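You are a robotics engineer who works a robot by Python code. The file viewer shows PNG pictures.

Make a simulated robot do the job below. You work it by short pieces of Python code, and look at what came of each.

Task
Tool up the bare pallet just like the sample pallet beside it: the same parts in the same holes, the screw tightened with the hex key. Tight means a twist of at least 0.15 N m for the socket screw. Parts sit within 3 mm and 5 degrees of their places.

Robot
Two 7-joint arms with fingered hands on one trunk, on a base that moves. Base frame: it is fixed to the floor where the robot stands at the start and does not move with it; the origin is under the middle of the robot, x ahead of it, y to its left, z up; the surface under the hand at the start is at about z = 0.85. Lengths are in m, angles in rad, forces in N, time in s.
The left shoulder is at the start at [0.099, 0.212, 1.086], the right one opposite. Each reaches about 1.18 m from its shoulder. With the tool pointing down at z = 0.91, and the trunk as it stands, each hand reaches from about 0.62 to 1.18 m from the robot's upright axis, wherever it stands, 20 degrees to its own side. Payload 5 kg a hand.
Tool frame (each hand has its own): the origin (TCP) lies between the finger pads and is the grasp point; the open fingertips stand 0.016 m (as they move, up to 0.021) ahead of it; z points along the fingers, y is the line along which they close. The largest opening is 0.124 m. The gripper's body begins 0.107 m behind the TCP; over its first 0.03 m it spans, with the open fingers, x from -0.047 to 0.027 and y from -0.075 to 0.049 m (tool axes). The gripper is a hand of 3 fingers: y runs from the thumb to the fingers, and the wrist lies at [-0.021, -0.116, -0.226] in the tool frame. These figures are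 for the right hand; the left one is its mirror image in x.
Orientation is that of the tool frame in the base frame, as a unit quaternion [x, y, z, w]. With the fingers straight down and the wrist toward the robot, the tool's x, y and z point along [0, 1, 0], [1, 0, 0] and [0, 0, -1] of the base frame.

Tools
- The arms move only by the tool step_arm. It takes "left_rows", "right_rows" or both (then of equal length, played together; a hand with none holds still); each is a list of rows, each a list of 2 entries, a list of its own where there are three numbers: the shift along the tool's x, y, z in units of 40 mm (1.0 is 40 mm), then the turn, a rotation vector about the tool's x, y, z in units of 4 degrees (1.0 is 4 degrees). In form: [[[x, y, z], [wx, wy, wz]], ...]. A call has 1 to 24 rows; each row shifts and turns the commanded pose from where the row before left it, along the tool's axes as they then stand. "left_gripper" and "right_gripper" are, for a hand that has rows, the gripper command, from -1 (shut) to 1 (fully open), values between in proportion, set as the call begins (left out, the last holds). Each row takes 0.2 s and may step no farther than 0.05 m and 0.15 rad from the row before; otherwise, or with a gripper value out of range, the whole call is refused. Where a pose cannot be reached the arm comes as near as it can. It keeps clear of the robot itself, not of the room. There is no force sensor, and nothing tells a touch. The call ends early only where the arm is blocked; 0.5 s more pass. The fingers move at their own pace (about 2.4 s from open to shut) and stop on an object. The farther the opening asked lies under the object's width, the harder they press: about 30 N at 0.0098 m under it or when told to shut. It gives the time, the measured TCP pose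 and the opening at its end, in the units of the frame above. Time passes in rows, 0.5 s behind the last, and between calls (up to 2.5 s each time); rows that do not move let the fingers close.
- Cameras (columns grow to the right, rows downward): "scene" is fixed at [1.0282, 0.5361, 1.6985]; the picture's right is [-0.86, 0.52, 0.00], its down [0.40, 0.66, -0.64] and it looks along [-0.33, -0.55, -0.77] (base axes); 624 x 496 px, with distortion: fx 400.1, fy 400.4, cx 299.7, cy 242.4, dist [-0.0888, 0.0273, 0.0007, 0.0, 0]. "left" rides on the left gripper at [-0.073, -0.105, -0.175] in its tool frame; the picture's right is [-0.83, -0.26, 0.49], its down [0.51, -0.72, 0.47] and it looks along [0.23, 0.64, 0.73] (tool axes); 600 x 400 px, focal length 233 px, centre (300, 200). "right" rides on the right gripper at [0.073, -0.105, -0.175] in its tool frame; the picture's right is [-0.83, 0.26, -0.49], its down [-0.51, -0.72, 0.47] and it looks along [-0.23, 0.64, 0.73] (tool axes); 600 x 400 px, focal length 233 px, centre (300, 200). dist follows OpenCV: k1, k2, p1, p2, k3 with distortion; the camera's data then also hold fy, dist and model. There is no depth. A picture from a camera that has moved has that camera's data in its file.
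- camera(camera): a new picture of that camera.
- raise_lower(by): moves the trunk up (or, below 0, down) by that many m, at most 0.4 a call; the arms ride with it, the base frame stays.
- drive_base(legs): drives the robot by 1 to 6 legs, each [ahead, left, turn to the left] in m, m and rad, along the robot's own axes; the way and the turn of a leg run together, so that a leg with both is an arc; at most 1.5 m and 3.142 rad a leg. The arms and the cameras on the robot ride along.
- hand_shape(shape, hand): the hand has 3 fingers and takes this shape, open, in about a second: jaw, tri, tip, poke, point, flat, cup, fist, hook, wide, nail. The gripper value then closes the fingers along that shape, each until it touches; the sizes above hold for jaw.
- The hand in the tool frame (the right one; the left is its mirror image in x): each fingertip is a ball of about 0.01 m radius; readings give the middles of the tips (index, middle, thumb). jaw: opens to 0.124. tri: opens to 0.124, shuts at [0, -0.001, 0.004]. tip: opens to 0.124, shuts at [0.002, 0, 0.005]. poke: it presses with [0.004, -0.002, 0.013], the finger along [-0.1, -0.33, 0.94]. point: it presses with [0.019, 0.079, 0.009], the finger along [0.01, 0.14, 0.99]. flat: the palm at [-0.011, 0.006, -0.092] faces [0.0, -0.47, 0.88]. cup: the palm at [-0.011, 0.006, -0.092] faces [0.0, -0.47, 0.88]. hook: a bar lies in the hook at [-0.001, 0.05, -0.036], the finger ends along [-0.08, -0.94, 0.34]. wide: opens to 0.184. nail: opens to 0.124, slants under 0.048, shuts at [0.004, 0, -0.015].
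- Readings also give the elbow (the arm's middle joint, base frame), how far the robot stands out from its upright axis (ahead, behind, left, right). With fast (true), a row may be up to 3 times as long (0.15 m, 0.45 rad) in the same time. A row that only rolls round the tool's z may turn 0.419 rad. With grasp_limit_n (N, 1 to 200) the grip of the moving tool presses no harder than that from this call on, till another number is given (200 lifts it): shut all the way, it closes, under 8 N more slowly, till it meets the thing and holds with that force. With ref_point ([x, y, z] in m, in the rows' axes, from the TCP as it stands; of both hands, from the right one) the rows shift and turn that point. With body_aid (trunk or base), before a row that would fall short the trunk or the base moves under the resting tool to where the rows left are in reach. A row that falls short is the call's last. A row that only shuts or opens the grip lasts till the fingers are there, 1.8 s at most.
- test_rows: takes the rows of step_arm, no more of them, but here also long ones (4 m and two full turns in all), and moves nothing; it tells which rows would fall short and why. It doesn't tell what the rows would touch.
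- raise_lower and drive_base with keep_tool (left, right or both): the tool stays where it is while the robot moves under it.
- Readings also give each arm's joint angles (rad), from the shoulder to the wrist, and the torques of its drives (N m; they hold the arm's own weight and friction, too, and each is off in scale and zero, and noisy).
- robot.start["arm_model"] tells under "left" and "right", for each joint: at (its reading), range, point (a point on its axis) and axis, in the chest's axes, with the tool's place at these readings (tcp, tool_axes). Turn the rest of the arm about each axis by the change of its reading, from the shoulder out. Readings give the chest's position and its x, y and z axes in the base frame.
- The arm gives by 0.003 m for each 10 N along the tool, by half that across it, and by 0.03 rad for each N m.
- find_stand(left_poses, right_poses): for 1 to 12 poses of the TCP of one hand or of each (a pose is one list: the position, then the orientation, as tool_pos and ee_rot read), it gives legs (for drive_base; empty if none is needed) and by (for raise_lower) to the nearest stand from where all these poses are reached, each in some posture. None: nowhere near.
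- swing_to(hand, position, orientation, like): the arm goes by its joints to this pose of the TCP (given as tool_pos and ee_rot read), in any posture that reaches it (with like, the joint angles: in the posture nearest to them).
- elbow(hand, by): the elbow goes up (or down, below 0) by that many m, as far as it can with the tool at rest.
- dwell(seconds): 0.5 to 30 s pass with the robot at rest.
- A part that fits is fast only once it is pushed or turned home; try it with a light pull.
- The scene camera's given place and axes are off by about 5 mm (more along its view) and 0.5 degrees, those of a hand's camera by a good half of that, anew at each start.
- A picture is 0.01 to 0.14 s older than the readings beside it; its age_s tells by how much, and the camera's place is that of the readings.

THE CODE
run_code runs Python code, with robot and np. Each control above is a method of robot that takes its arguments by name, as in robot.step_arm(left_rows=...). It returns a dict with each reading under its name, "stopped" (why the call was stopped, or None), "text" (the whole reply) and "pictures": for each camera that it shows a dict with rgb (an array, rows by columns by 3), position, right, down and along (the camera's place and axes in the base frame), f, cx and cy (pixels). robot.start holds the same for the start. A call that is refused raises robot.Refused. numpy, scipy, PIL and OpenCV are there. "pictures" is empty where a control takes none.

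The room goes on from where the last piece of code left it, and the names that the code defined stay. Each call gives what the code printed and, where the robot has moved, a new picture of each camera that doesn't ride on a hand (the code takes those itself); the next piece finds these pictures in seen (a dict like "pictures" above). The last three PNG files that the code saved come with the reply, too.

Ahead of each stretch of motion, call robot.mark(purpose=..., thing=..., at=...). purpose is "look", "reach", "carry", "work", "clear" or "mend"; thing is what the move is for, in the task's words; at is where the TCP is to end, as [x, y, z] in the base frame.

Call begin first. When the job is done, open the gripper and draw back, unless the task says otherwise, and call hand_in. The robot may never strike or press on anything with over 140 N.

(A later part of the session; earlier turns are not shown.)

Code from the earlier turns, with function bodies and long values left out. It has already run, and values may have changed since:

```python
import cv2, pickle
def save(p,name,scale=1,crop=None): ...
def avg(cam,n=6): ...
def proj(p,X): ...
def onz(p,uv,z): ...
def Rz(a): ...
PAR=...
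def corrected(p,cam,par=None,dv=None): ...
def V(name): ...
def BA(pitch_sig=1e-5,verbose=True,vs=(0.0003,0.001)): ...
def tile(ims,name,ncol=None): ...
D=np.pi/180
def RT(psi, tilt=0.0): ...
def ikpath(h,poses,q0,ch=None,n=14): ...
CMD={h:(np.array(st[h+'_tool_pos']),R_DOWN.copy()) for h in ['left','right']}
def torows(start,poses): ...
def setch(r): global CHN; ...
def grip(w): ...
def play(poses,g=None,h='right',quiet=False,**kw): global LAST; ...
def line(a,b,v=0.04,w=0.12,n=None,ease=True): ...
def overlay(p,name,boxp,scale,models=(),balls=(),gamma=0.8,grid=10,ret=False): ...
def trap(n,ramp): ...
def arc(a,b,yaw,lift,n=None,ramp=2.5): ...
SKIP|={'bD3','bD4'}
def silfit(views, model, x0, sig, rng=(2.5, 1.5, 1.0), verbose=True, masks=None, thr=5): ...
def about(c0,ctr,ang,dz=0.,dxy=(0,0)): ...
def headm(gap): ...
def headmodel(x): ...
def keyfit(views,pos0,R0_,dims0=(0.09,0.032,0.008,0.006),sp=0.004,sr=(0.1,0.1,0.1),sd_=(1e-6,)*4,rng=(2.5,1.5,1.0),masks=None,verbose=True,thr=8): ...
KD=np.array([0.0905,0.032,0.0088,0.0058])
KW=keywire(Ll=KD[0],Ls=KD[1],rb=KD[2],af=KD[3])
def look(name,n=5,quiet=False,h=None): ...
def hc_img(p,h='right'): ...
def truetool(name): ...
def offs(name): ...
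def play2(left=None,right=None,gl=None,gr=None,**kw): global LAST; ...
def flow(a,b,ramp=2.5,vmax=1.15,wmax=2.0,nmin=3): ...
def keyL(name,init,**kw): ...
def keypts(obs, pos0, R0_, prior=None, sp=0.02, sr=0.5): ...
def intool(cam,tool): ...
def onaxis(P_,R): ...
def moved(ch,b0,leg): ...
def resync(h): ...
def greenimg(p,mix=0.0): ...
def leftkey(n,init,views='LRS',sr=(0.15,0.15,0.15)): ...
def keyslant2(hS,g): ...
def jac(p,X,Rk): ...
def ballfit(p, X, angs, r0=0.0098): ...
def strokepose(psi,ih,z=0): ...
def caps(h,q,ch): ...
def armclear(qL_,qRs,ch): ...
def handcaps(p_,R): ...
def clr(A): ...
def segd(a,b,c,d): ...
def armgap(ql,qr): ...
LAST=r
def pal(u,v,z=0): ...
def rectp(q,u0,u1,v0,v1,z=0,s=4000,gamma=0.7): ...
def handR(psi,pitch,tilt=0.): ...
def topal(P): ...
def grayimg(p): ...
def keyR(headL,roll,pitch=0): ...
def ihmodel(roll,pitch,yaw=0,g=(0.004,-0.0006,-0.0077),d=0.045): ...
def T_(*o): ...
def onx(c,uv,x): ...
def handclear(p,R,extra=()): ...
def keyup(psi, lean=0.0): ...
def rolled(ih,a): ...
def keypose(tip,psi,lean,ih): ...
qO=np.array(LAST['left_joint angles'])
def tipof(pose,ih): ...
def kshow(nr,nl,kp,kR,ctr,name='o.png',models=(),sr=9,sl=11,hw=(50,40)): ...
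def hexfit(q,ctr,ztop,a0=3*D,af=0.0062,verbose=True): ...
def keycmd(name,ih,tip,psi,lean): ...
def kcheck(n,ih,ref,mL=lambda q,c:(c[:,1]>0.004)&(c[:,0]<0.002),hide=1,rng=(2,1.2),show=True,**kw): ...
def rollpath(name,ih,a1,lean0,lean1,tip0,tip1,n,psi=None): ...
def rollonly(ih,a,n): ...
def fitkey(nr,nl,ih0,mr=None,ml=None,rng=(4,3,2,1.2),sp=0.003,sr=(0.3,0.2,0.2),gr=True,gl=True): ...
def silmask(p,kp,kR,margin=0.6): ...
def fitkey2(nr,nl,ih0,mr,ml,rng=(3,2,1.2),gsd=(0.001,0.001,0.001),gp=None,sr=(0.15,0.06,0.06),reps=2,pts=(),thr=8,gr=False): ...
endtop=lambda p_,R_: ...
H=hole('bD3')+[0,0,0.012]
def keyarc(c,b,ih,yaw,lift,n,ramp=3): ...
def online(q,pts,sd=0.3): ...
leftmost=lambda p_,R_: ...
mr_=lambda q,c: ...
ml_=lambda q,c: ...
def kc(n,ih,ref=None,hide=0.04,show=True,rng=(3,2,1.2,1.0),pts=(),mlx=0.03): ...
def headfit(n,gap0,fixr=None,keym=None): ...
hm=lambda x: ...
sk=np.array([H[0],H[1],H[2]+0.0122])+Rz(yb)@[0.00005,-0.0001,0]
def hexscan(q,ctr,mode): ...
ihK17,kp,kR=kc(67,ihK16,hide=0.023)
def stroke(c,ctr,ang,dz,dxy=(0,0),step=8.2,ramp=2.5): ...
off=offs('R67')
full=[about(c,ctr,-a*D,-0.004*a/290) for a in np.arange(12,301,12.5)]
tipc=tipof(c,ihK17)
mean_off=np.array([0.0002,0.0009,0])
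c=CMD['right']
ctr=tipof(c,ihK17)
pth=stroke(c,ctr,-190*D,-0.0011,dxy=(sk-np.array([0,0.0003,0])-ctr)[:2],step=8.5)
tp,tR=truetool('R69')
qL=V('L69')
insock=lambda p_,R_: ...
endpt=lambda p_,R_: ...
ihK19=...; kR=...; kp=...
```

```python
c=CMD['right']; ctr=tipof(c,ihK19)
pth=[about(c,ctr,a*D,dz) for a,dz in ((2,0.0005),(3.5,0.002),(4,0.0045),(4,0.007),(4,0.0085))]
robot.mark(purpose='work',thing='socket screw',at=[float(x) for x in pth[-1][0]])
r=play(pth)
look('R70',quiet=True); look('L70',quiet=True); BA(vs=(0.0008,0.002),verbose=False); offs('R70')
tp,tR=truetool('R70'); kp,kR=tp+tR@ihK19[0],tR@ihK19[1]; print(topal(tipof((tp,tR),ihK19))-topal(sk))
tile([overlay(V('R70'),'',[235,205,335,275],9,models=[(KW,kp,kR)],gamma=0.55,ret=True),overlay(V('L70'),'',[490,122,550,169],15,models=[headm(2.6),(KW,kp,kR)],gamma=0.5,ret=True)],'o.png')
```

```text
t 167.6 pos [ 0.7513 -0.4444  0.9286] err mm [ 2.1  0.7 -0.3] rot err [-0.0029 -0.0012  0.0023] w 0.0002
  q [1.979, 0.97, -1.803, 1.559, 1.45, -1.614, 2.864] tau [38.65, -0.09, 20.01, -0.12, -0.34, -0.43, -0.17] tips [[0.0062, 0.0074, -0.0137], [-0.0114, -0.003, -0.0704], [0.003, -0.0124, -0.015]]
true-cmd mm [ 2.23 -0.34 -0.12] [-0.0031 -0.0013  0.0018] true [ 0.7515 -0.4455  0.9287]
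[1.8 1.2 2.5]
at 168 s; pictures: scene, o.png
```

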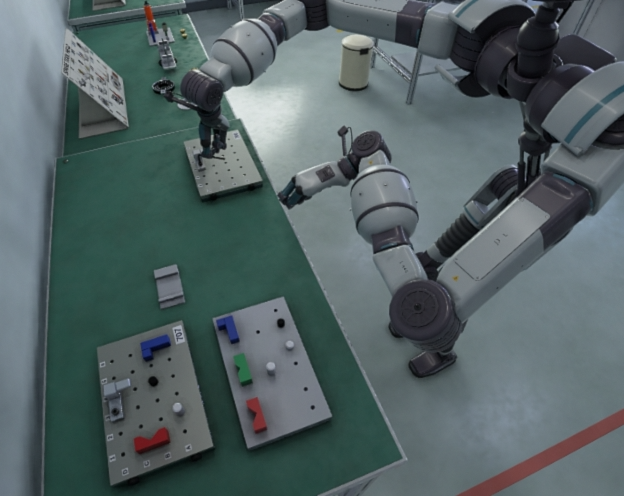

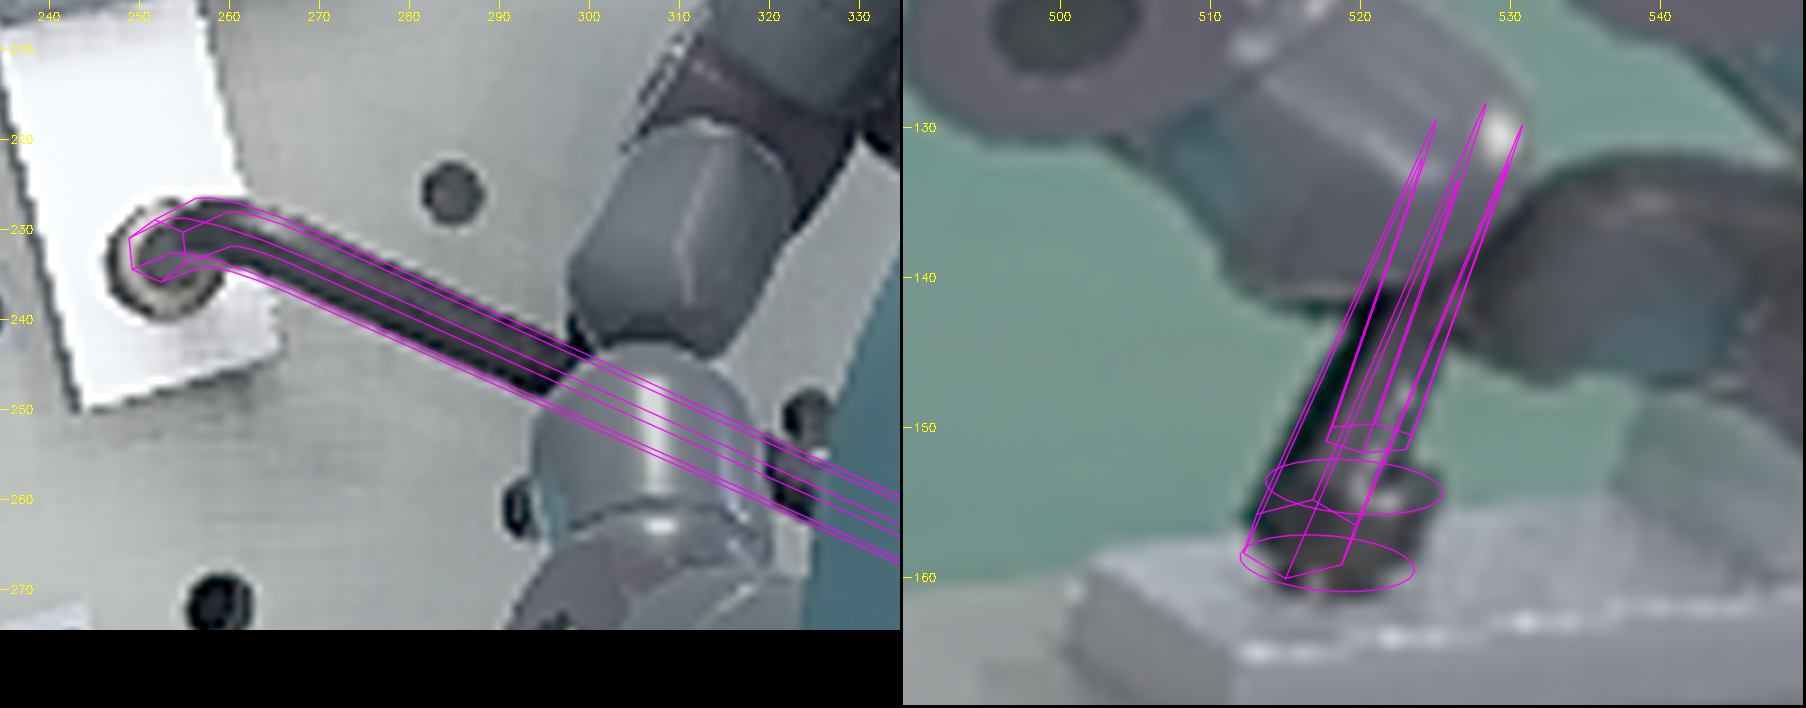

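```python
sk[2]=H[2]+0.008+0.0025
psi2=(218.6-60+4)*D
c=CMD['right']; ihS2=ihK19
c1=(c[0]+[0,0,0.003],c[1]); b=keypose(sk+[0,0,0.0045]-np.array([0.0003,0.0010,0]),psi2,0,ihS2)
cur=np.arctan2(*(c[1]@ihS2[1][:,0])[[1,0]])+np.pi/2; yaw=(psi2-cur)%(2*np.pi); print(cur/D,yaw/D)
pth=[(c[0]+[0,0,0.0012],c[1]),c1]+keyarc(c1,b,ihS2,yaw,0.002,38,ramp=2.5)
print(np.linalg.norm(np.array(torows(c,pth)),axis=2).max(0),min(handclear(*s_) for s_ in pth))
robot.mark(purpose='work',thing='socket screw',at=[float(x) for x in b[0]])
r=play(pth)
ihK20,kp,kR=kc(71,ihS2,hide=0.04,mlx=0.008)
x71=headfit(71,0.0025,keym=(kp,kR))
```

```text
222.48466391619743 300.1153360838025
[0.1733 2.0888] (0.0171, 3, 2)
t 176.4 pos [ 0.7961 -0.4355  0.93  ] err mm [ 0.   0.1 -0.5] rot err [0.0022 0.0029 0.001 ] w 0.0002
  q [1.909, 0.819, -1.696, 1.255, 1.74, -1.648, -2.543] tau [44.42, 1.45, 18.78, -0.15, 0.16, -0.67, -0.08] tips [[0.0064, 0.0081, -0.014], [-0.0114, -0.003, -0.0704], [0.0032, -0.0071, -0.0177]]
true-cmd mm [ 0.89  0.5  -1.31] [ 0.0005  0.001  -0.0007] true [ 0.797  -0.4351  0.9292]
 d mm [-0.04 -0.02  0.13] deg [-0.2   0.07 -0.07] dims [90.5 32.   8.8  5.8] sd [0.58 0.5  0.68] [1.17 1.49 1.46] [(5, 0.56), (10, 0.42)]
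ih [47.1 -3.4 -2.8] L [-0.998  0.048 -0.029] S [-0.012  0.335  0.942] at45 [ 2.1 -1.2 -4.1] tip [46.7  7.3 27.4]
tip-ref (u,v,z) [-0.2  0.5  1.8] in (y,x) of hand [0.1  0.49 1.74] psi 161.5 lean 0.3 pitch -0.2
71 head (u,v,gap) [-0.4 -0.1  4.3] r 6.36
at 176 s; pictures: scene, o.png
```

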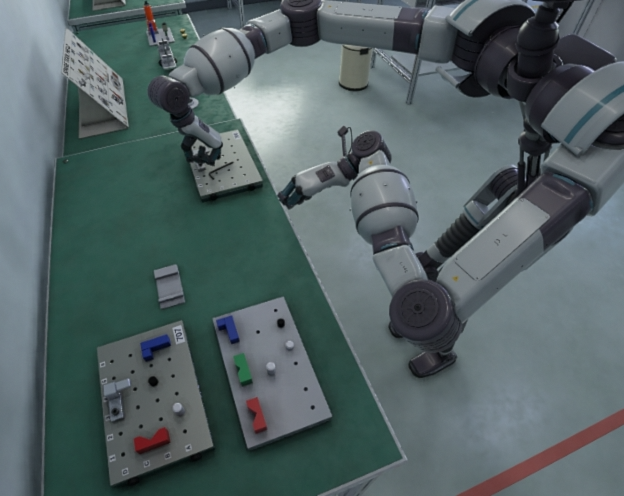

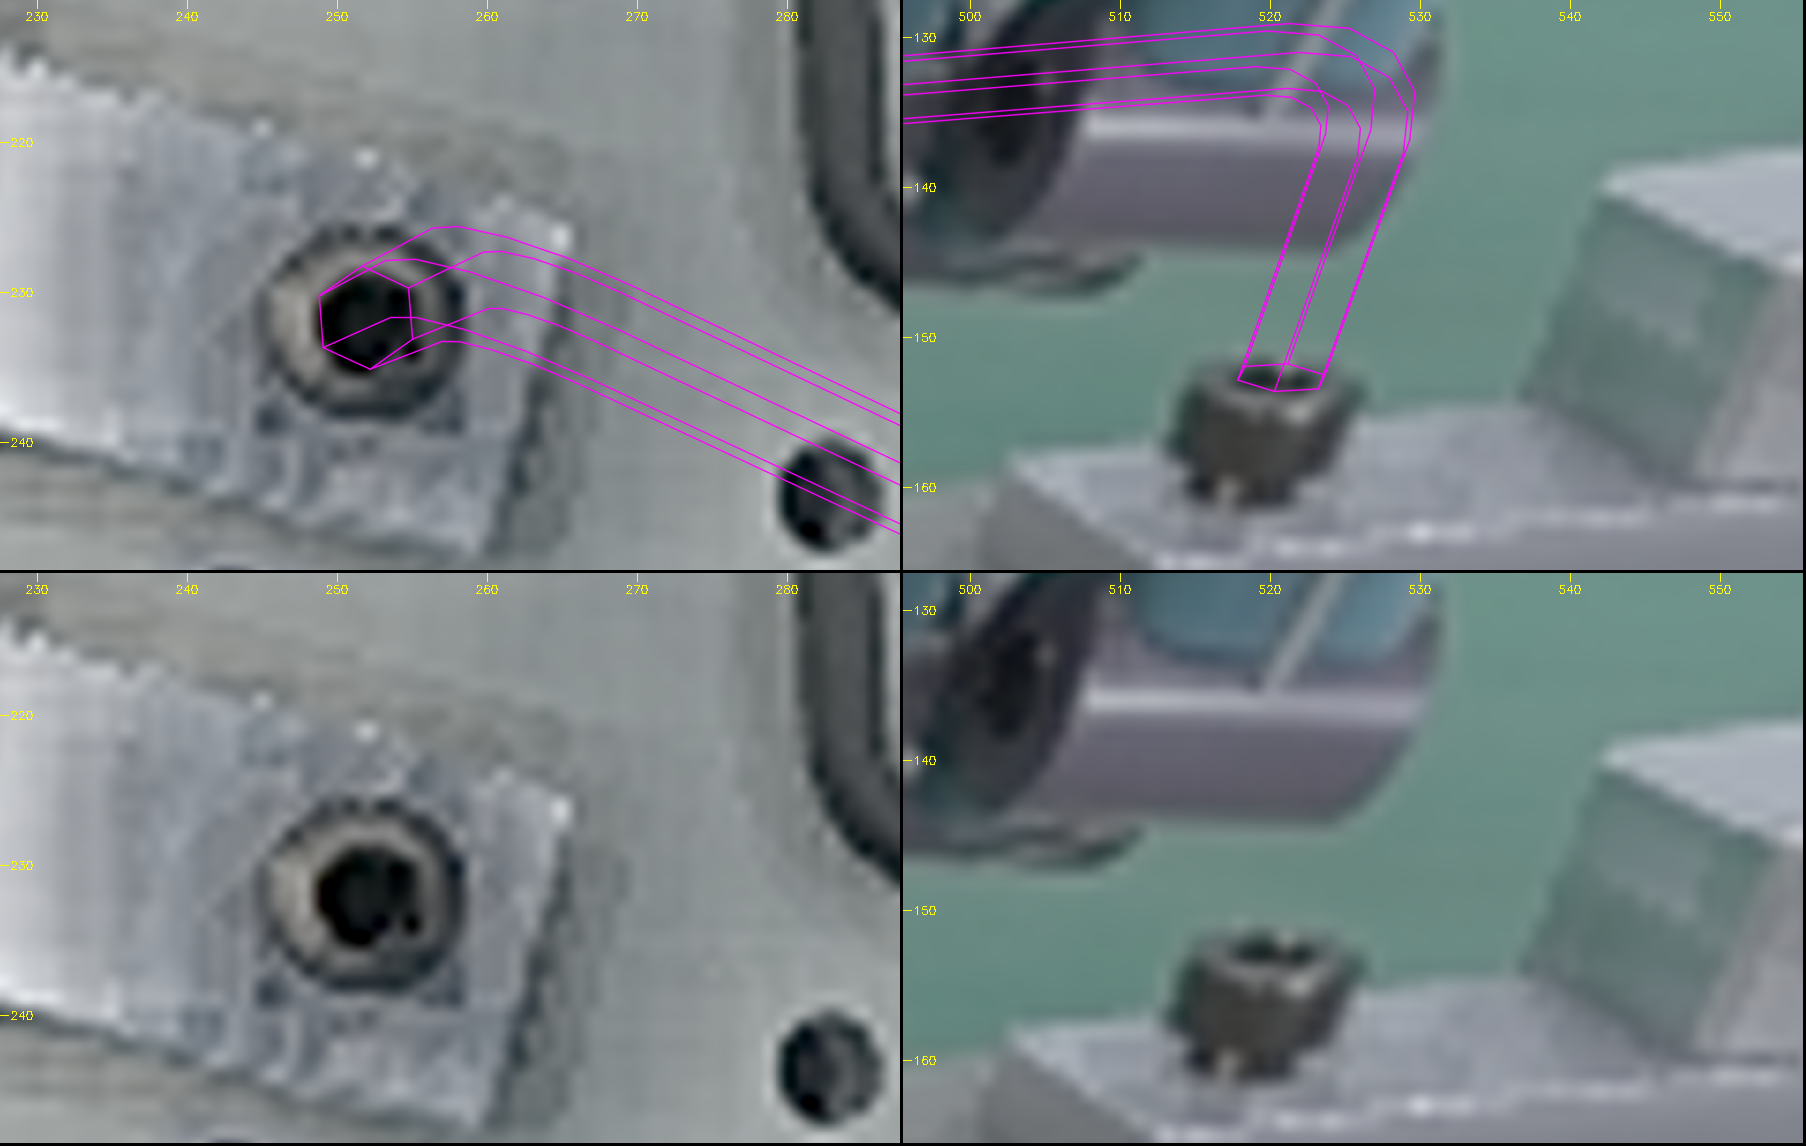

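```python
save(V('R71'),'r.png',2); save(V('L71'),'l.png',2)
ims=[]
for n in (51,60,67,68,69,70,71):
    q=V('L%d'%n); u0=proj(q,np.array([H]))[0]
    M=np.array([[14,0,-(u0[0]-12)*14],[0,14,-(u0[1]-16)*14]],float); a=255*(np.clip(np.asarray(q['rgb'],float),0,255)/255)**0.55
    im=np.ascontiguousarray(np.clip(cv2.warpAffine(a.astype(np.float32),M,(14*30,14*22),flags=cv2.INTER_CUBIC),0,255).astype(np.uint8))
    for g_,col in ((0.0122,(255,0,255)),(0.008,(0,255,255))):
        u=proj(q,H+np.array([[0.0064*np.cos(t),0.0064*np.sin(t),g_] for t in np.linspace(0,6.283,40)])); cv2.polylines(im,[((u@M[:,:2].T+M[:,2])*16).astype(np.int32)],True,col,1,cv2.LINE_AA,4)
    cv2.putText(im,str(n),(5,20),0,0.6,(255,255,0),1); ims.append(im)
tile(ims,'o.png',4)
```

```text
at 176 s; pictures: r.png, l.png, o.png
```

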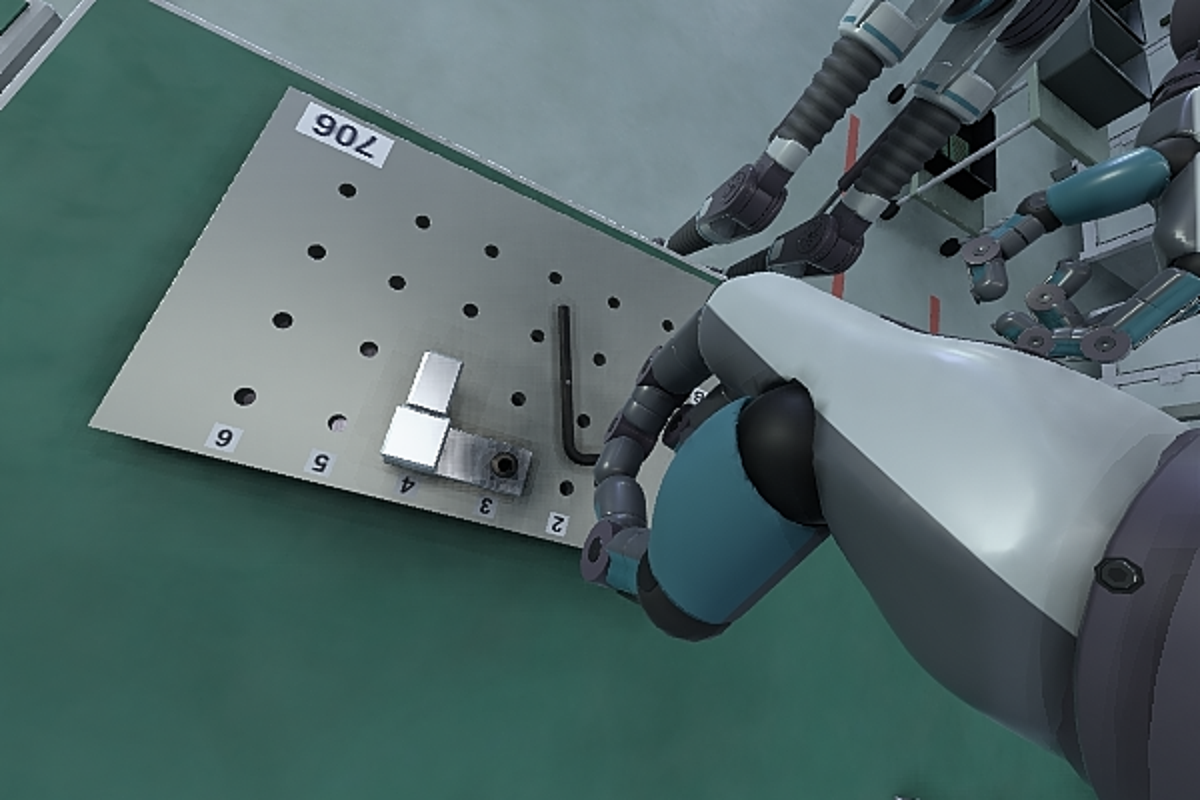

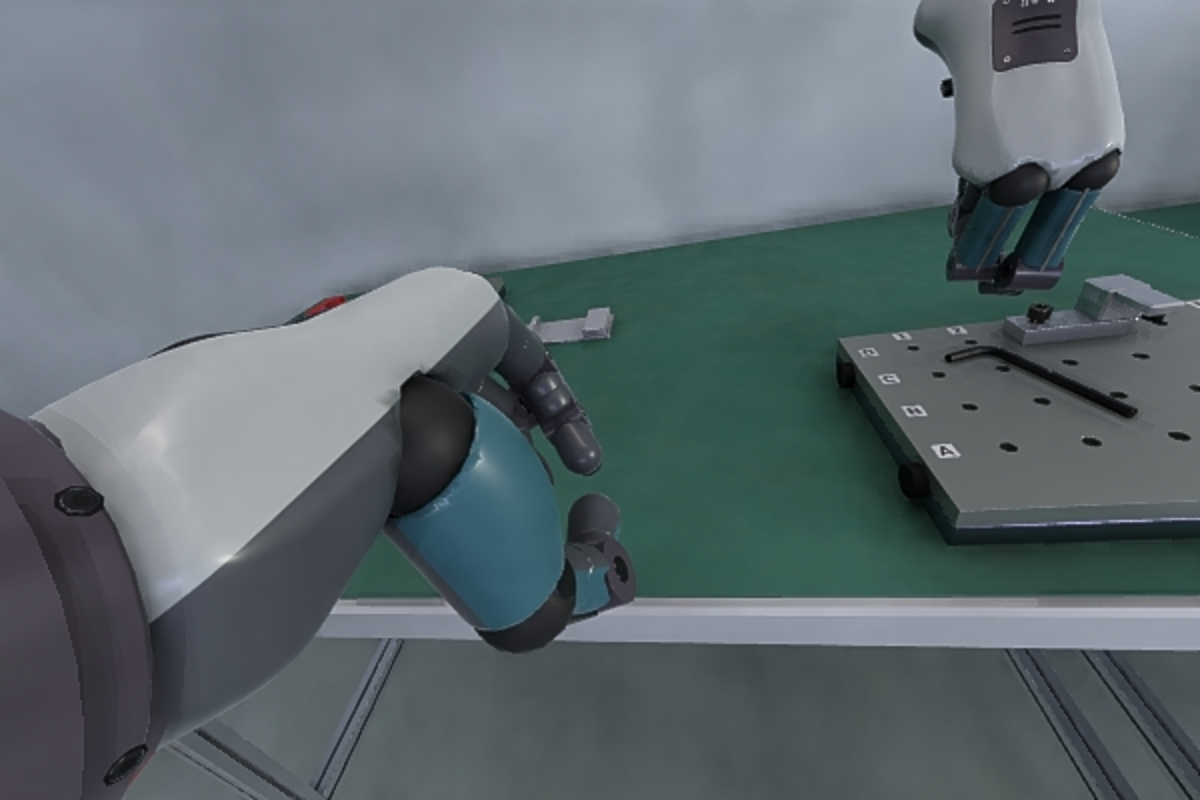

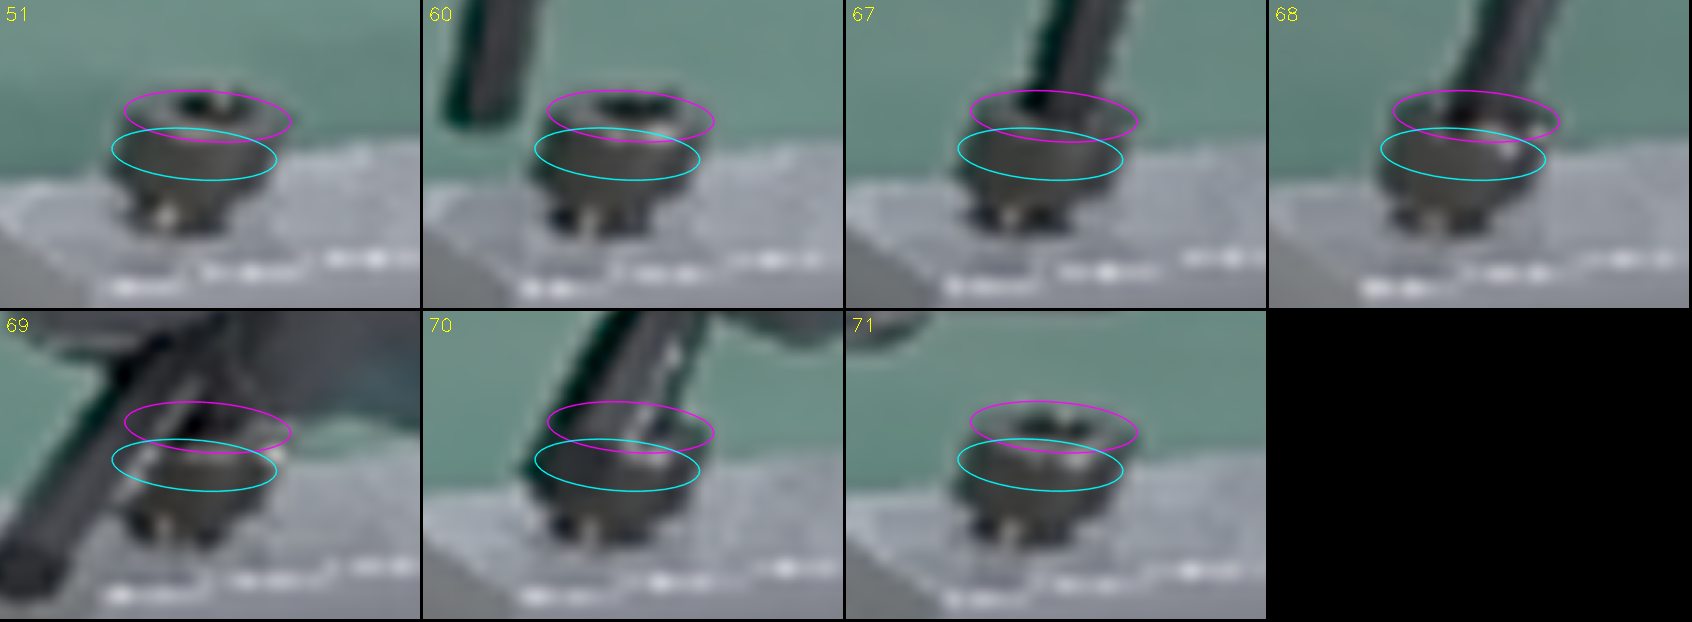

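```python
for k_ in ('bC2','bB3'): 
    pass
kf,Kf,_=keyfit([V('R71'),V('L71')],onz(V('R71'),np.array([[285.2,230.5]]),PAR['b'][2]+0.0029)[0],keyR(np.arctan2(*(onz(V('R71'),np.array([[281.5,153.]]),0.88)[0]-onz(V('R71'),np.array([[284.2,220.]]),0.88)[0])[[1,0]]),0),dims0=KD,sp=np.array([0.004,0.004,0.0003]),sr=(0.002,0.002,0.1),rng=(4,3,2,1.2),masks=[lambda q,c:c[:,1]<0.012,None])
print('corner',topal(kf),'end',topal(kf+KD[0]*Kf[:,0]),'tip',topal(kf+KD[1]*Kf[:,1]),'heading',np.degrees(np.arctan2(Kf[1,0],Kf[0,0])))
tile([overlay(V('R71'),'',[255,140,330,245],7,models=[(KW,kf,Kf)],gamma=0.6,ret=True),overlay(V('L71'),'',[465,160,580,215],9,models=[(KW,kf,Kf)],gamma=0.6,ret=True)],'o.png')
psiF=-25*D; RF=RT(psiF,-12*D)
pF=np.array([H[0],H[1],0.962])-RF@np.array([-0.016,0.13,-0.024])-Rz(psiF)@[0.010,0,0]; print(pF)
c=CMD['right']; pth=arc(c,(pF,RF),psiF-162.6*D,0.015,ramp=2.5); print(len(pth),min(handclear(*s_) for s_ in pth))
o=ikpath('right',pth,np.array(LAST['right_joint angles']),CHN); print(max(e for _,e in o),o[-1][0].round(2),min(armgap(qO,q_) for q_,_ in o))
print(robot.test_rows(right_rows=torows(c,pth[::-1][::2][::-1]))['text'][:200])
```

```text
d mm [ 1.28 -1.26  0.04] deg [0.01 0.05 0.21] dims [90.5 32.   8.8  5.8] sd [0.15 0.14 0.11] [0.11 0.1  0.15] [(105, 0.19), (126, 0.28)]
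corner [104.9  43.4   2.9] end [18.5 70.4  2.9] tip [95.3 12.8  2.9] heading -172.4364077299128
[ 0.66   -0.4047  0.9656]
24 (0.0441, 8, 4)
7.900079840609741e-16 [ 1.67  1.3  -1.39  2.    1.09 -1.25  0.99] 0.16722025013831754
every row is in reach
right fingertips at the last pose, as now bent (base frame): [[0.673, -0.402, 0.977], [0.666, -0.42, 1.035], [0.658, -0.4, 0.984]]
at 176 s; pictures: scene
```

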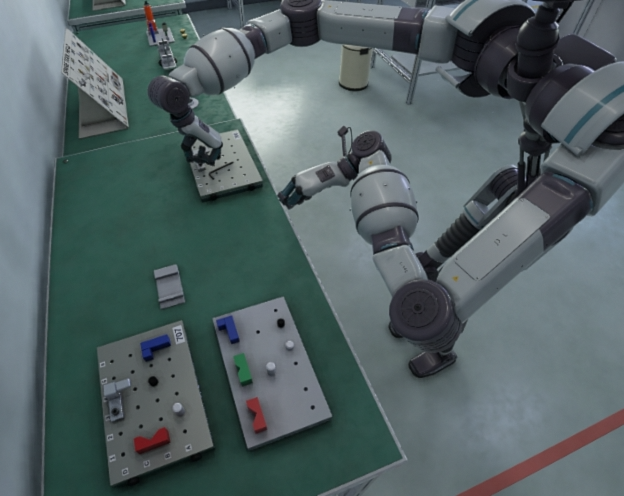

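```python
robot.mark(purpose='reach',thing='socket screw',at=[float(x) for x in pF+[0,0,-0.055]])
r=play(pth)
r=robot.hand_shape(shape='flat',hand='right'); LAST=r; print(r['stopped'],r['right_grip_width'],r['right_fingertips'])
SKIP.discard('bD1') if isinstance(SKIP,set) else SKIP.remove('bD1')
p=look('R72'); pl=look('L72'); BA(vs=(0.0008,0.002),verbose=False); offs('R72')
save(p,'r.png',2); save(pl,'l.png',2)
```

```text
t 181.7 pos [ 0.6601 -0.4052  0.9655] err mm [ 0.1 -0.5 -0.1] rot err [-0.0037  0.0018  0.0024] w 0.0002
  q [1.923, 1.302, -1.689, 2.002, 1.115, -1.185, 1.026] tau [27.91, 2.16, 20.67, 1.42, -0.58, 0.7, -0.08] tips [[0.0064, 0.0081, -0.014], [-0.0114, -0.003, -0.0704], [0.0032, -0.0071, -0.0177]]
None 0.1186 [[0.0156, 0.1123, -0.0232], [-0.0158, 0.122, -0.0151], [0.0572, 0.0654, -0.056]]
R72 12 bA1 bA2 bA3 bA4 bA5 bA6 bB1 bB2 bB3 bB4 bC1 bD1 r 0.0039
L72 8 bA1 bA2 bB1 bB2 bC1 bC3 bC4 bD1 r 0.0037
true-cmd mm [ 0.36 -0.17  0.08] [-0.0044  0.0023  0.0029] true [ 0.6603 -0.4049  0.9656]
at 183 s; pictures: scene, r.png, l.png
```

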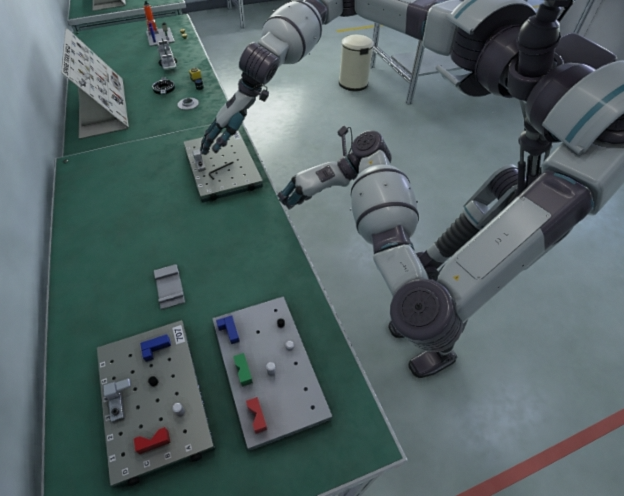

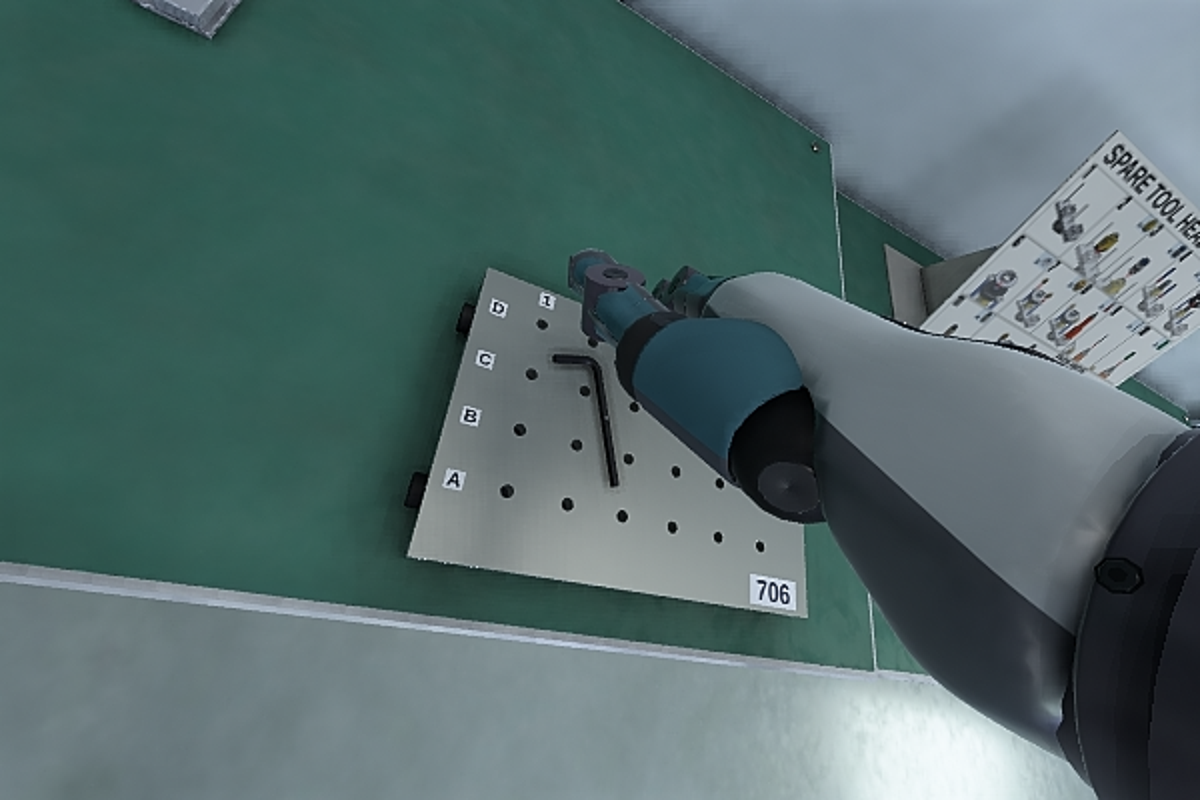

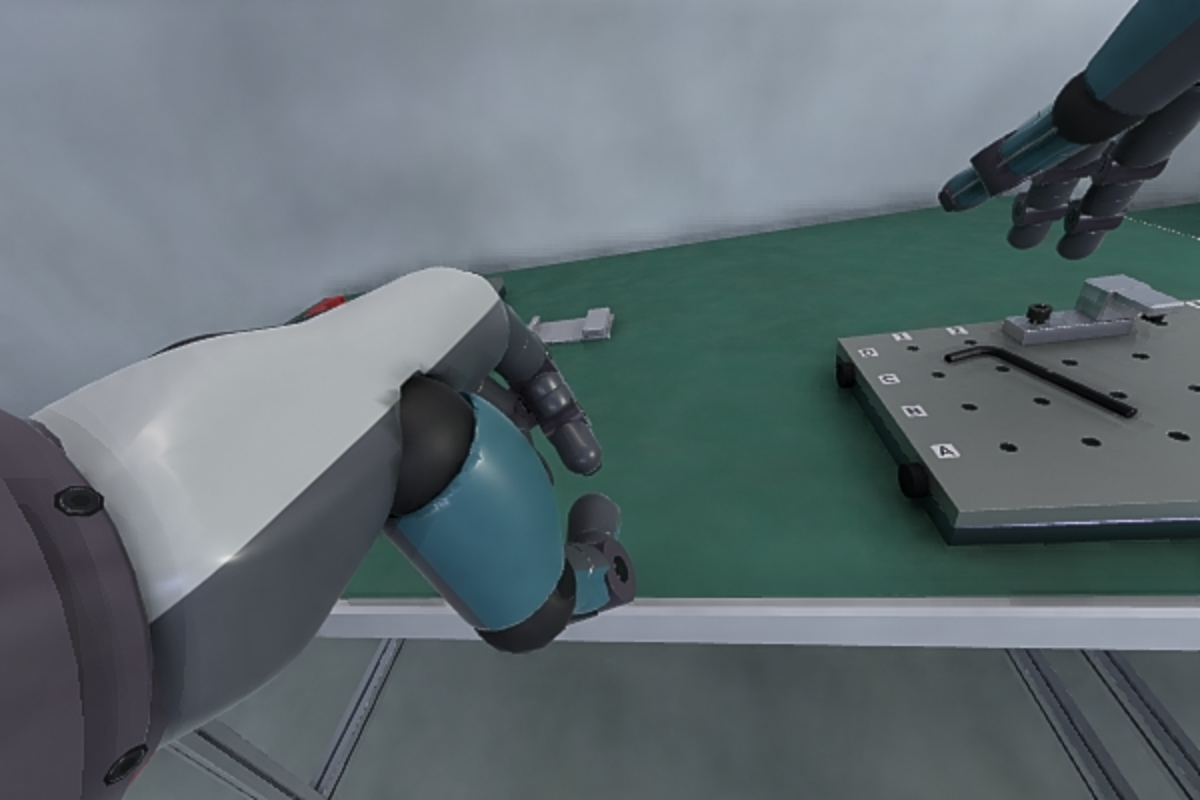

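```python
top=H[2]+0.008+0.0031
mt=np.array([-0.0158,0.129,-0.022])
c=CMD['right']
tgt=np.array([H[0],H[1],top+0.022])+Rz(psiF)@[-0.002,0.008,0]-RF@mt
print(tgt-c[0])
r=play(line(c,(tgt,RF),n=4))
look('R73',quiet=True); look('L73',quiet=True); BA(vs=(0.0008,0.002),verbose=False); offs('R73')
tp,tR=truetool('R73'); tips=np.array(r['right_fingertips'])@tR.T+tp; print([topal(t)-topal(H) for t in tips])
sc=corrected(avg('scene',6),'scene'); u=proj(sc,np.array([H]))[0].astype(int)
tile([overlay(V('L73'),'',[465,85,585,180],8,balls=[(t,0.01) for t in tips],gamma=0.6,ret=True),overlay(sc,'',[u[0]-25,u[1]-35,u[0]+35,u[1]+15],15,balls=[(t,0.01) for t in tips],gamma=0.6,ret=True)],'o.png')
```

```text
[ 0.0118  0.0031 -0.0377]
t 183.9 pos [ 0.6718 -0.401   0.9272] err mm [ 0.   0.6 -0.7] rot err [-0.0057  0.005   0.0044] w 0.0
  q [1.897, 1.262, -1.738, 1.96, 1.072, -1.127, 1.058] tau [28.4, 2.39, 21.23, 1.92, -0.8, 0.81, -0.09] tips [[0.0157, 0.1196, -0.0302], [-0.015, 0.1311, -0.0238], [0.0491, 0.0703, -0.0574]]
true-cmd mm [ 0.53 -0.36 -0.3 ] [-0.0066  0.0045  0.0028] true [ 0.6723 -0.402   0.9276]
[array([  1.9, -40.8,  42.5]), array([ 3.4, -8.5, 34.1]), array([-30.5, -84.3,  79.2])]
at 184 s; pictures: scene, o.png
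```

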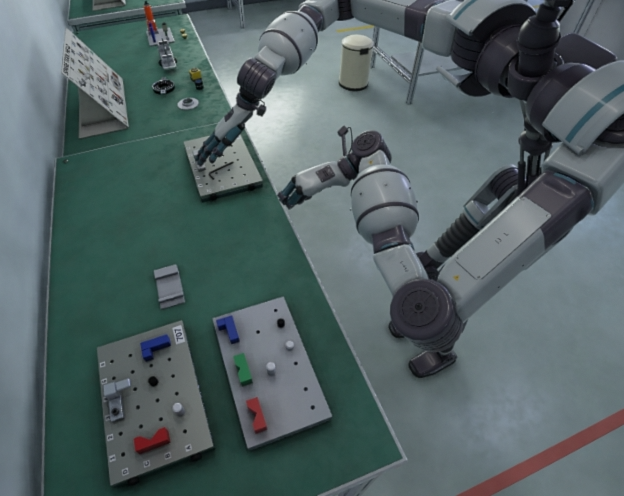

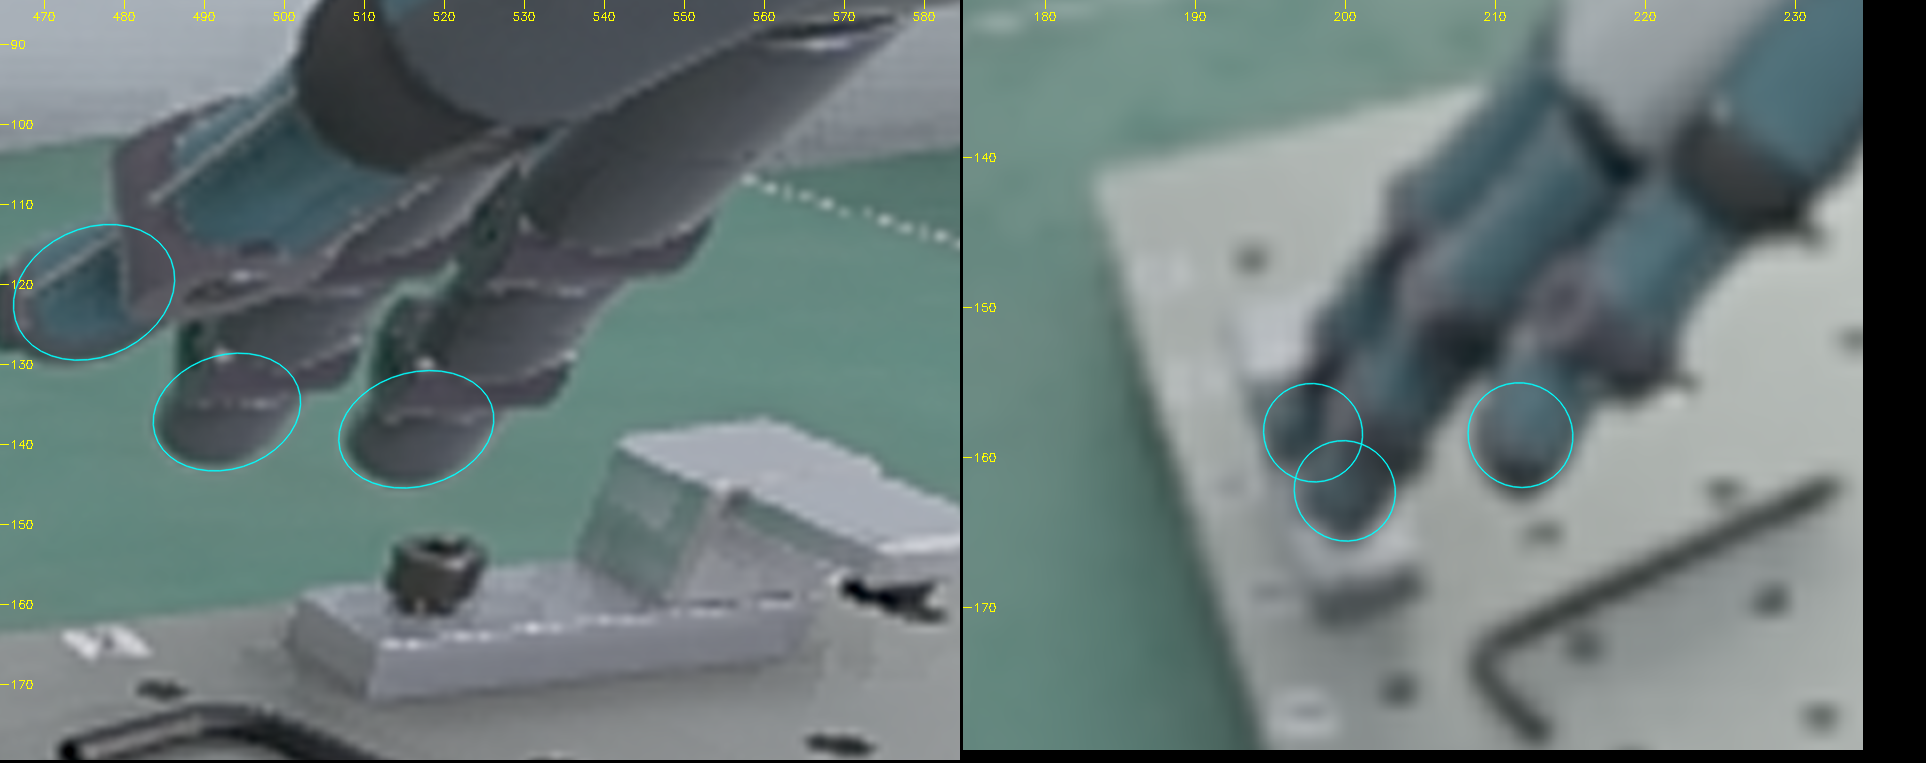

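```python
mt=np.array([-0.015,0.1311,-0.0238]); off=offs('R73'); tp,tR=truetool('R73')
boff=(tp+tR@mt)-(CMD['right'][0]+RF@mt); print(boff)
def orb(h,r_,z): return (np.array([H[0]+r_*np.cos(h),H[1]+r_*np.sin(h),z])-boff*0.6-RF@mt,RF)
c=CMD['right']; h0=75*D
a=orb(h0,0.0105,top+0.0045)
pth=line(c,a,n=4)[:-1]; n=22
for v in trap(n,1.5): pth.append(orb(h0-481*D*v,0.0105,top+0.0045-0.0015*v))
tau0=np.array(LAST['right_joint torques'])
robot.mark(purpose='work',thing='socket screw',at=[float(x) for x in pth[-1][0]])
r=play(pth[:3]+pth[4:] if len(pth)>24 else pth)
def fshow(n,gaps=(0.0031,0)):
    look('R%d'%n,quiet=True); look('L%d'%n,quiet=True); BA(vs=(0.0008,0.002),verbose=False); offs('R%d'%n)
    tp,tR=truetool('R%d'%n); tips=np.array(LAST['right_fingertips'])@tR.T+tp; print([topal(t)-topal(H) for t in tips])
    q=V('L%d'%n); tile([overlay(q,'',[495,130,550,172],16,balls=[(tips[1],0.01)],models=[headm(gaps[0]*1000)],gamma=0.55,ret=True),overlay(q,'',[495,130,550,172],16,gamma=0.55,ret=True)],'o.png')
fshow(74); print('dtau',(np.array(r['right_joint torques'])-tau0).round(2))
```

```text
true-cmd mm [ 0.53 -0.36 -0.3 ] [-0.0066  0.0045  0.0028] true [ 0.6723 -0.402   0.9276]
[ 0.0007 -0.0001 -0.0004]
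t 189.2 pos [ 0.6775 -0.4165  0.9075] err mm [ 2.9  0.4 -0.2] rot err [-0.0079 -0.0019  0.0115] w 0.0
  q [1.878, 1.262, -1.754, 1.92, 1.058, -1.077, 1.033] tau [27.08, 4.17, 19.24, 1.63, -0.27, 0.12, 0.01] tips [[0.0157, 0.1196, -0.0302], [-0.013, 0.1332, -0.0267], [0.0507, 0.0683, -0.0579]]
true-cmd mm [ 1.4  -0.47 -0.  ] [-0.0089 -0.0003  0.0076] true [ 0.676  -0.4174  0.9077]
[array([  8.1, -26.8,  23.3]), array([13. ,  4.2, 17.3]), array([-26. , -72.3,  60.6])]
dtau [-1.32  1.78 -1.99 -0.29  0.53 -0.69  0.1 ]
at 189 s; pictures: scene, o.png
```

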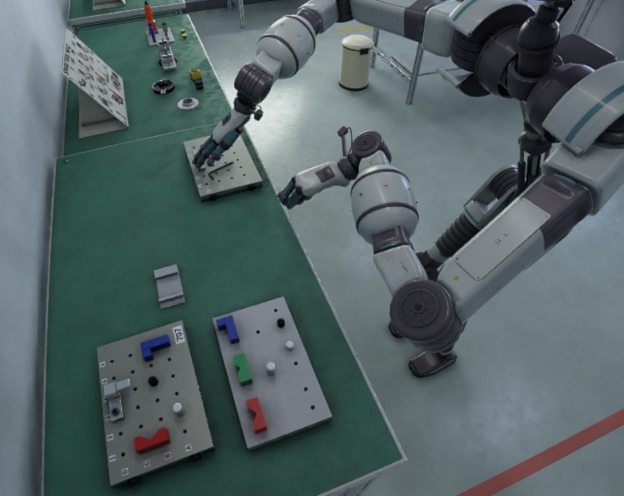

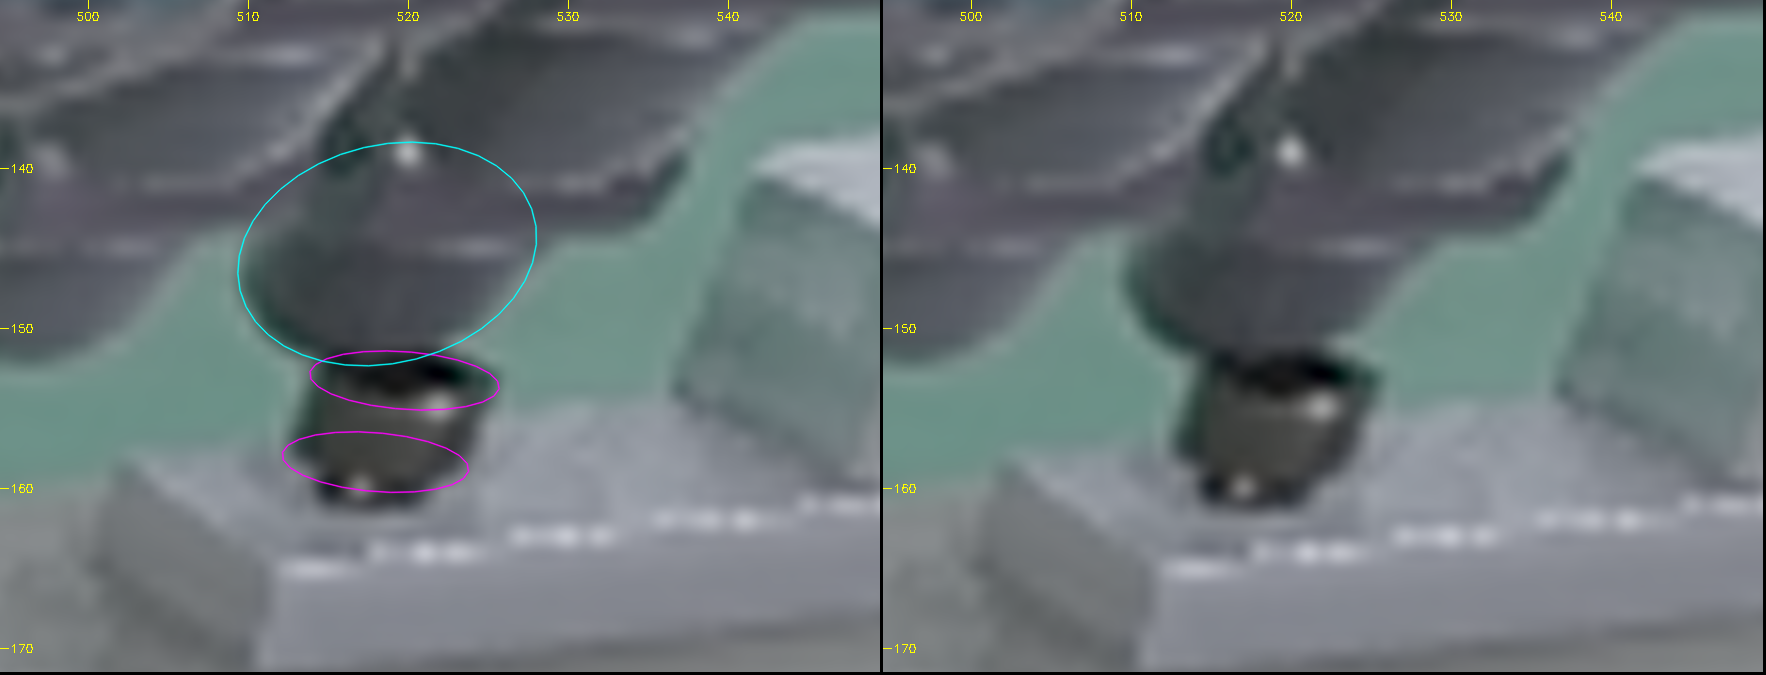

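```python
def gapfit(n,g0=0.003,ymin=None,verbose=True):
    q=V('L%d'%n); u0=proj(q,np.array([H+[0,0,g0+0.004]]))[0]
    mdl=lambda x:headmodel([H[0]+x[1]*0.7,H[1]+x[1]*0.7,H[2]+x[0],0.0064])
    m=(lambda p:np.ones(len(p),bool)) if ymin is None else (lambda p:p[:,1]>ymin)
    yl=proj(q,np.array([H+[0,0,g0]]))[0]
    x=silfit([q],mdl,[g0,0],[0.002,0.0005],rng=(1.2,1.0,0.8),verbose=False,masks=[lambda p:m(p)&~((p[:,1]>yl[1])&(np.abs(p[:,0]-yl[0])<3.8))])
    if verbose: print(n,'gap %.2f'%(x[0]*1000),'side %.2f'%(x[1]*1000))
    return x[0]
for n in (39,43,51,52,56,58,60): gapfit(n,0.004)
for n in (71,72,73): gapfit(n)
for n in (72,73,74): gapfit(n,ymin=152.8)
def headstrip(ns,name='o.png',g=(0.0122,0.008)):
    ims=[]
    for n in ns:
        q=V('L%d'%n); u0=proj(q,np.array([H]))[0]
        M=np.array([[16,0,-(u0[0]-11)*16],[0,16,-(u0[1]-14)*16]],float); a=255*(np.clip(np.asarray(q['rgb'],float),0,255)/255)**0.55
        im=np.ascontiguousarray(np.clip(cv2.warpAffine(a.astype(np.float32),M,(16*26,16*20),flags=cv2.INTER_CUBIC),0,255).astype(np.uint8))
        for g_,col in zip(g,((255,0,255),(0,255,255))):
            u=proj(q,H+np.array([[0.0064*np.cos(t),0.0064*np.sin(t),g_] for t in np.linspace(0,6.283,40)])); cv2.polylines(im,[((u@M[:,:2].T+M[:,2])*16).astype(np.int32)],True,col,1,cv2.LINE_AA,4)
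        cv2.putText(im,str(n),(5,20),0,0.6,(255,255,0),1); ims.append(im)
    tile(ims,name,4)
headstrip((60,72,73,74))
```

```text
39 gap 4.78 side -0.31
43 gap 4.97 side -0.11
51 gap 4.82 side -0.17
52 gap 4.99 side -0.05
56 gap 4.47 side -0.17
58 gap 4.33 side -0.06
60 gap 4.51 side -0.03
71 gap 3.79 side -0.23
72 gap 3.81 side -0.15
73 gap 3.84 side -0.18
72 gap 4.27 side -0.08
73 gap 4.32 side -0.14
74 gap 4.19 side 0.02
at 189 s; pictures: o.png
```

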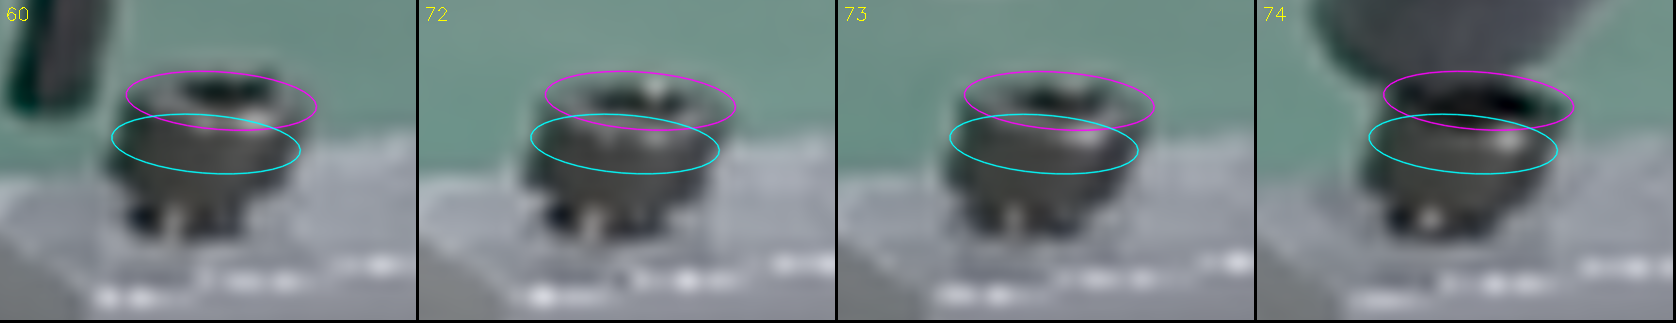

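```python
fw=Rz(psiF)@[1,0,0]; lf=Rz(psiF)@[0,1,0]
def orb2(h,k,topz,r_=0.0088,dl=0.013,lag=0.005):
    ph=h-psiF; r_=0.0105*(1-k)+r_*k
    P_=np.array([H[0],H[1],0])+fw*(r_*np.cos(ph)-0.64*dl*k)+lf*(r_*np.sin(ph)-lag*k*np.cos(ph))+[0,0,(top+0.003)*(1-k)+k*(topz+0.0093-0.77*dl)]
    return (P_-boff*0.6-RF@mt,RF)
h1=-46*D
pth=[orb2(h1-360*D*v,min(1,v*5),top-0.001*v) for v in trap(18,1.5)]
robot.mark(purpose='work',thing='socket screw',at=[float(x) for x in pth[-1][0]])
r=play(pth)
fshow(75); print('dtau',(np.array(r['right_joint torques'])-tau0).round(2)); gapfit(75,0.0025,ymin=153.5); headstrip((72,74,75),'h.png')
```

```text
t 193.3 pos [ 0.6659 -0.4109  0.9022] err mm [ 2.   5.5 -0.8] rot err [-0.0034 -0.0051  0.0472] w 0.0
  q [1.887, 1.283, -1.775, 1.948, 1.056, -1.051, 1.012] tau [29.78, 10.16, 20.9, -6.19, -2.54, -1.39, 0.81] tips [[0.0157, 0.1196, -0.0302], [-0.0098, 0.1301, -0.0229], [0.0507, 0.0683, -0.0579]]
true-cmd mm [-0.94  7.73  0.11] [-0.0031  0.      0.0558] true [ 0.6629 -0.4087  0.9031]
[array([ -5.6, -39. ,  18.4]), array([ -2.4, -12.2,   9.2]), array([-41.8, -82.6,  56. ])]
dtau [ 1.38  7.77 -0.33 -8.11 -1.74 -2.2   0.9 ]
75 gap 4.01 side -0.30
at 193 s; pictures: scene, o.png, h.png
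```

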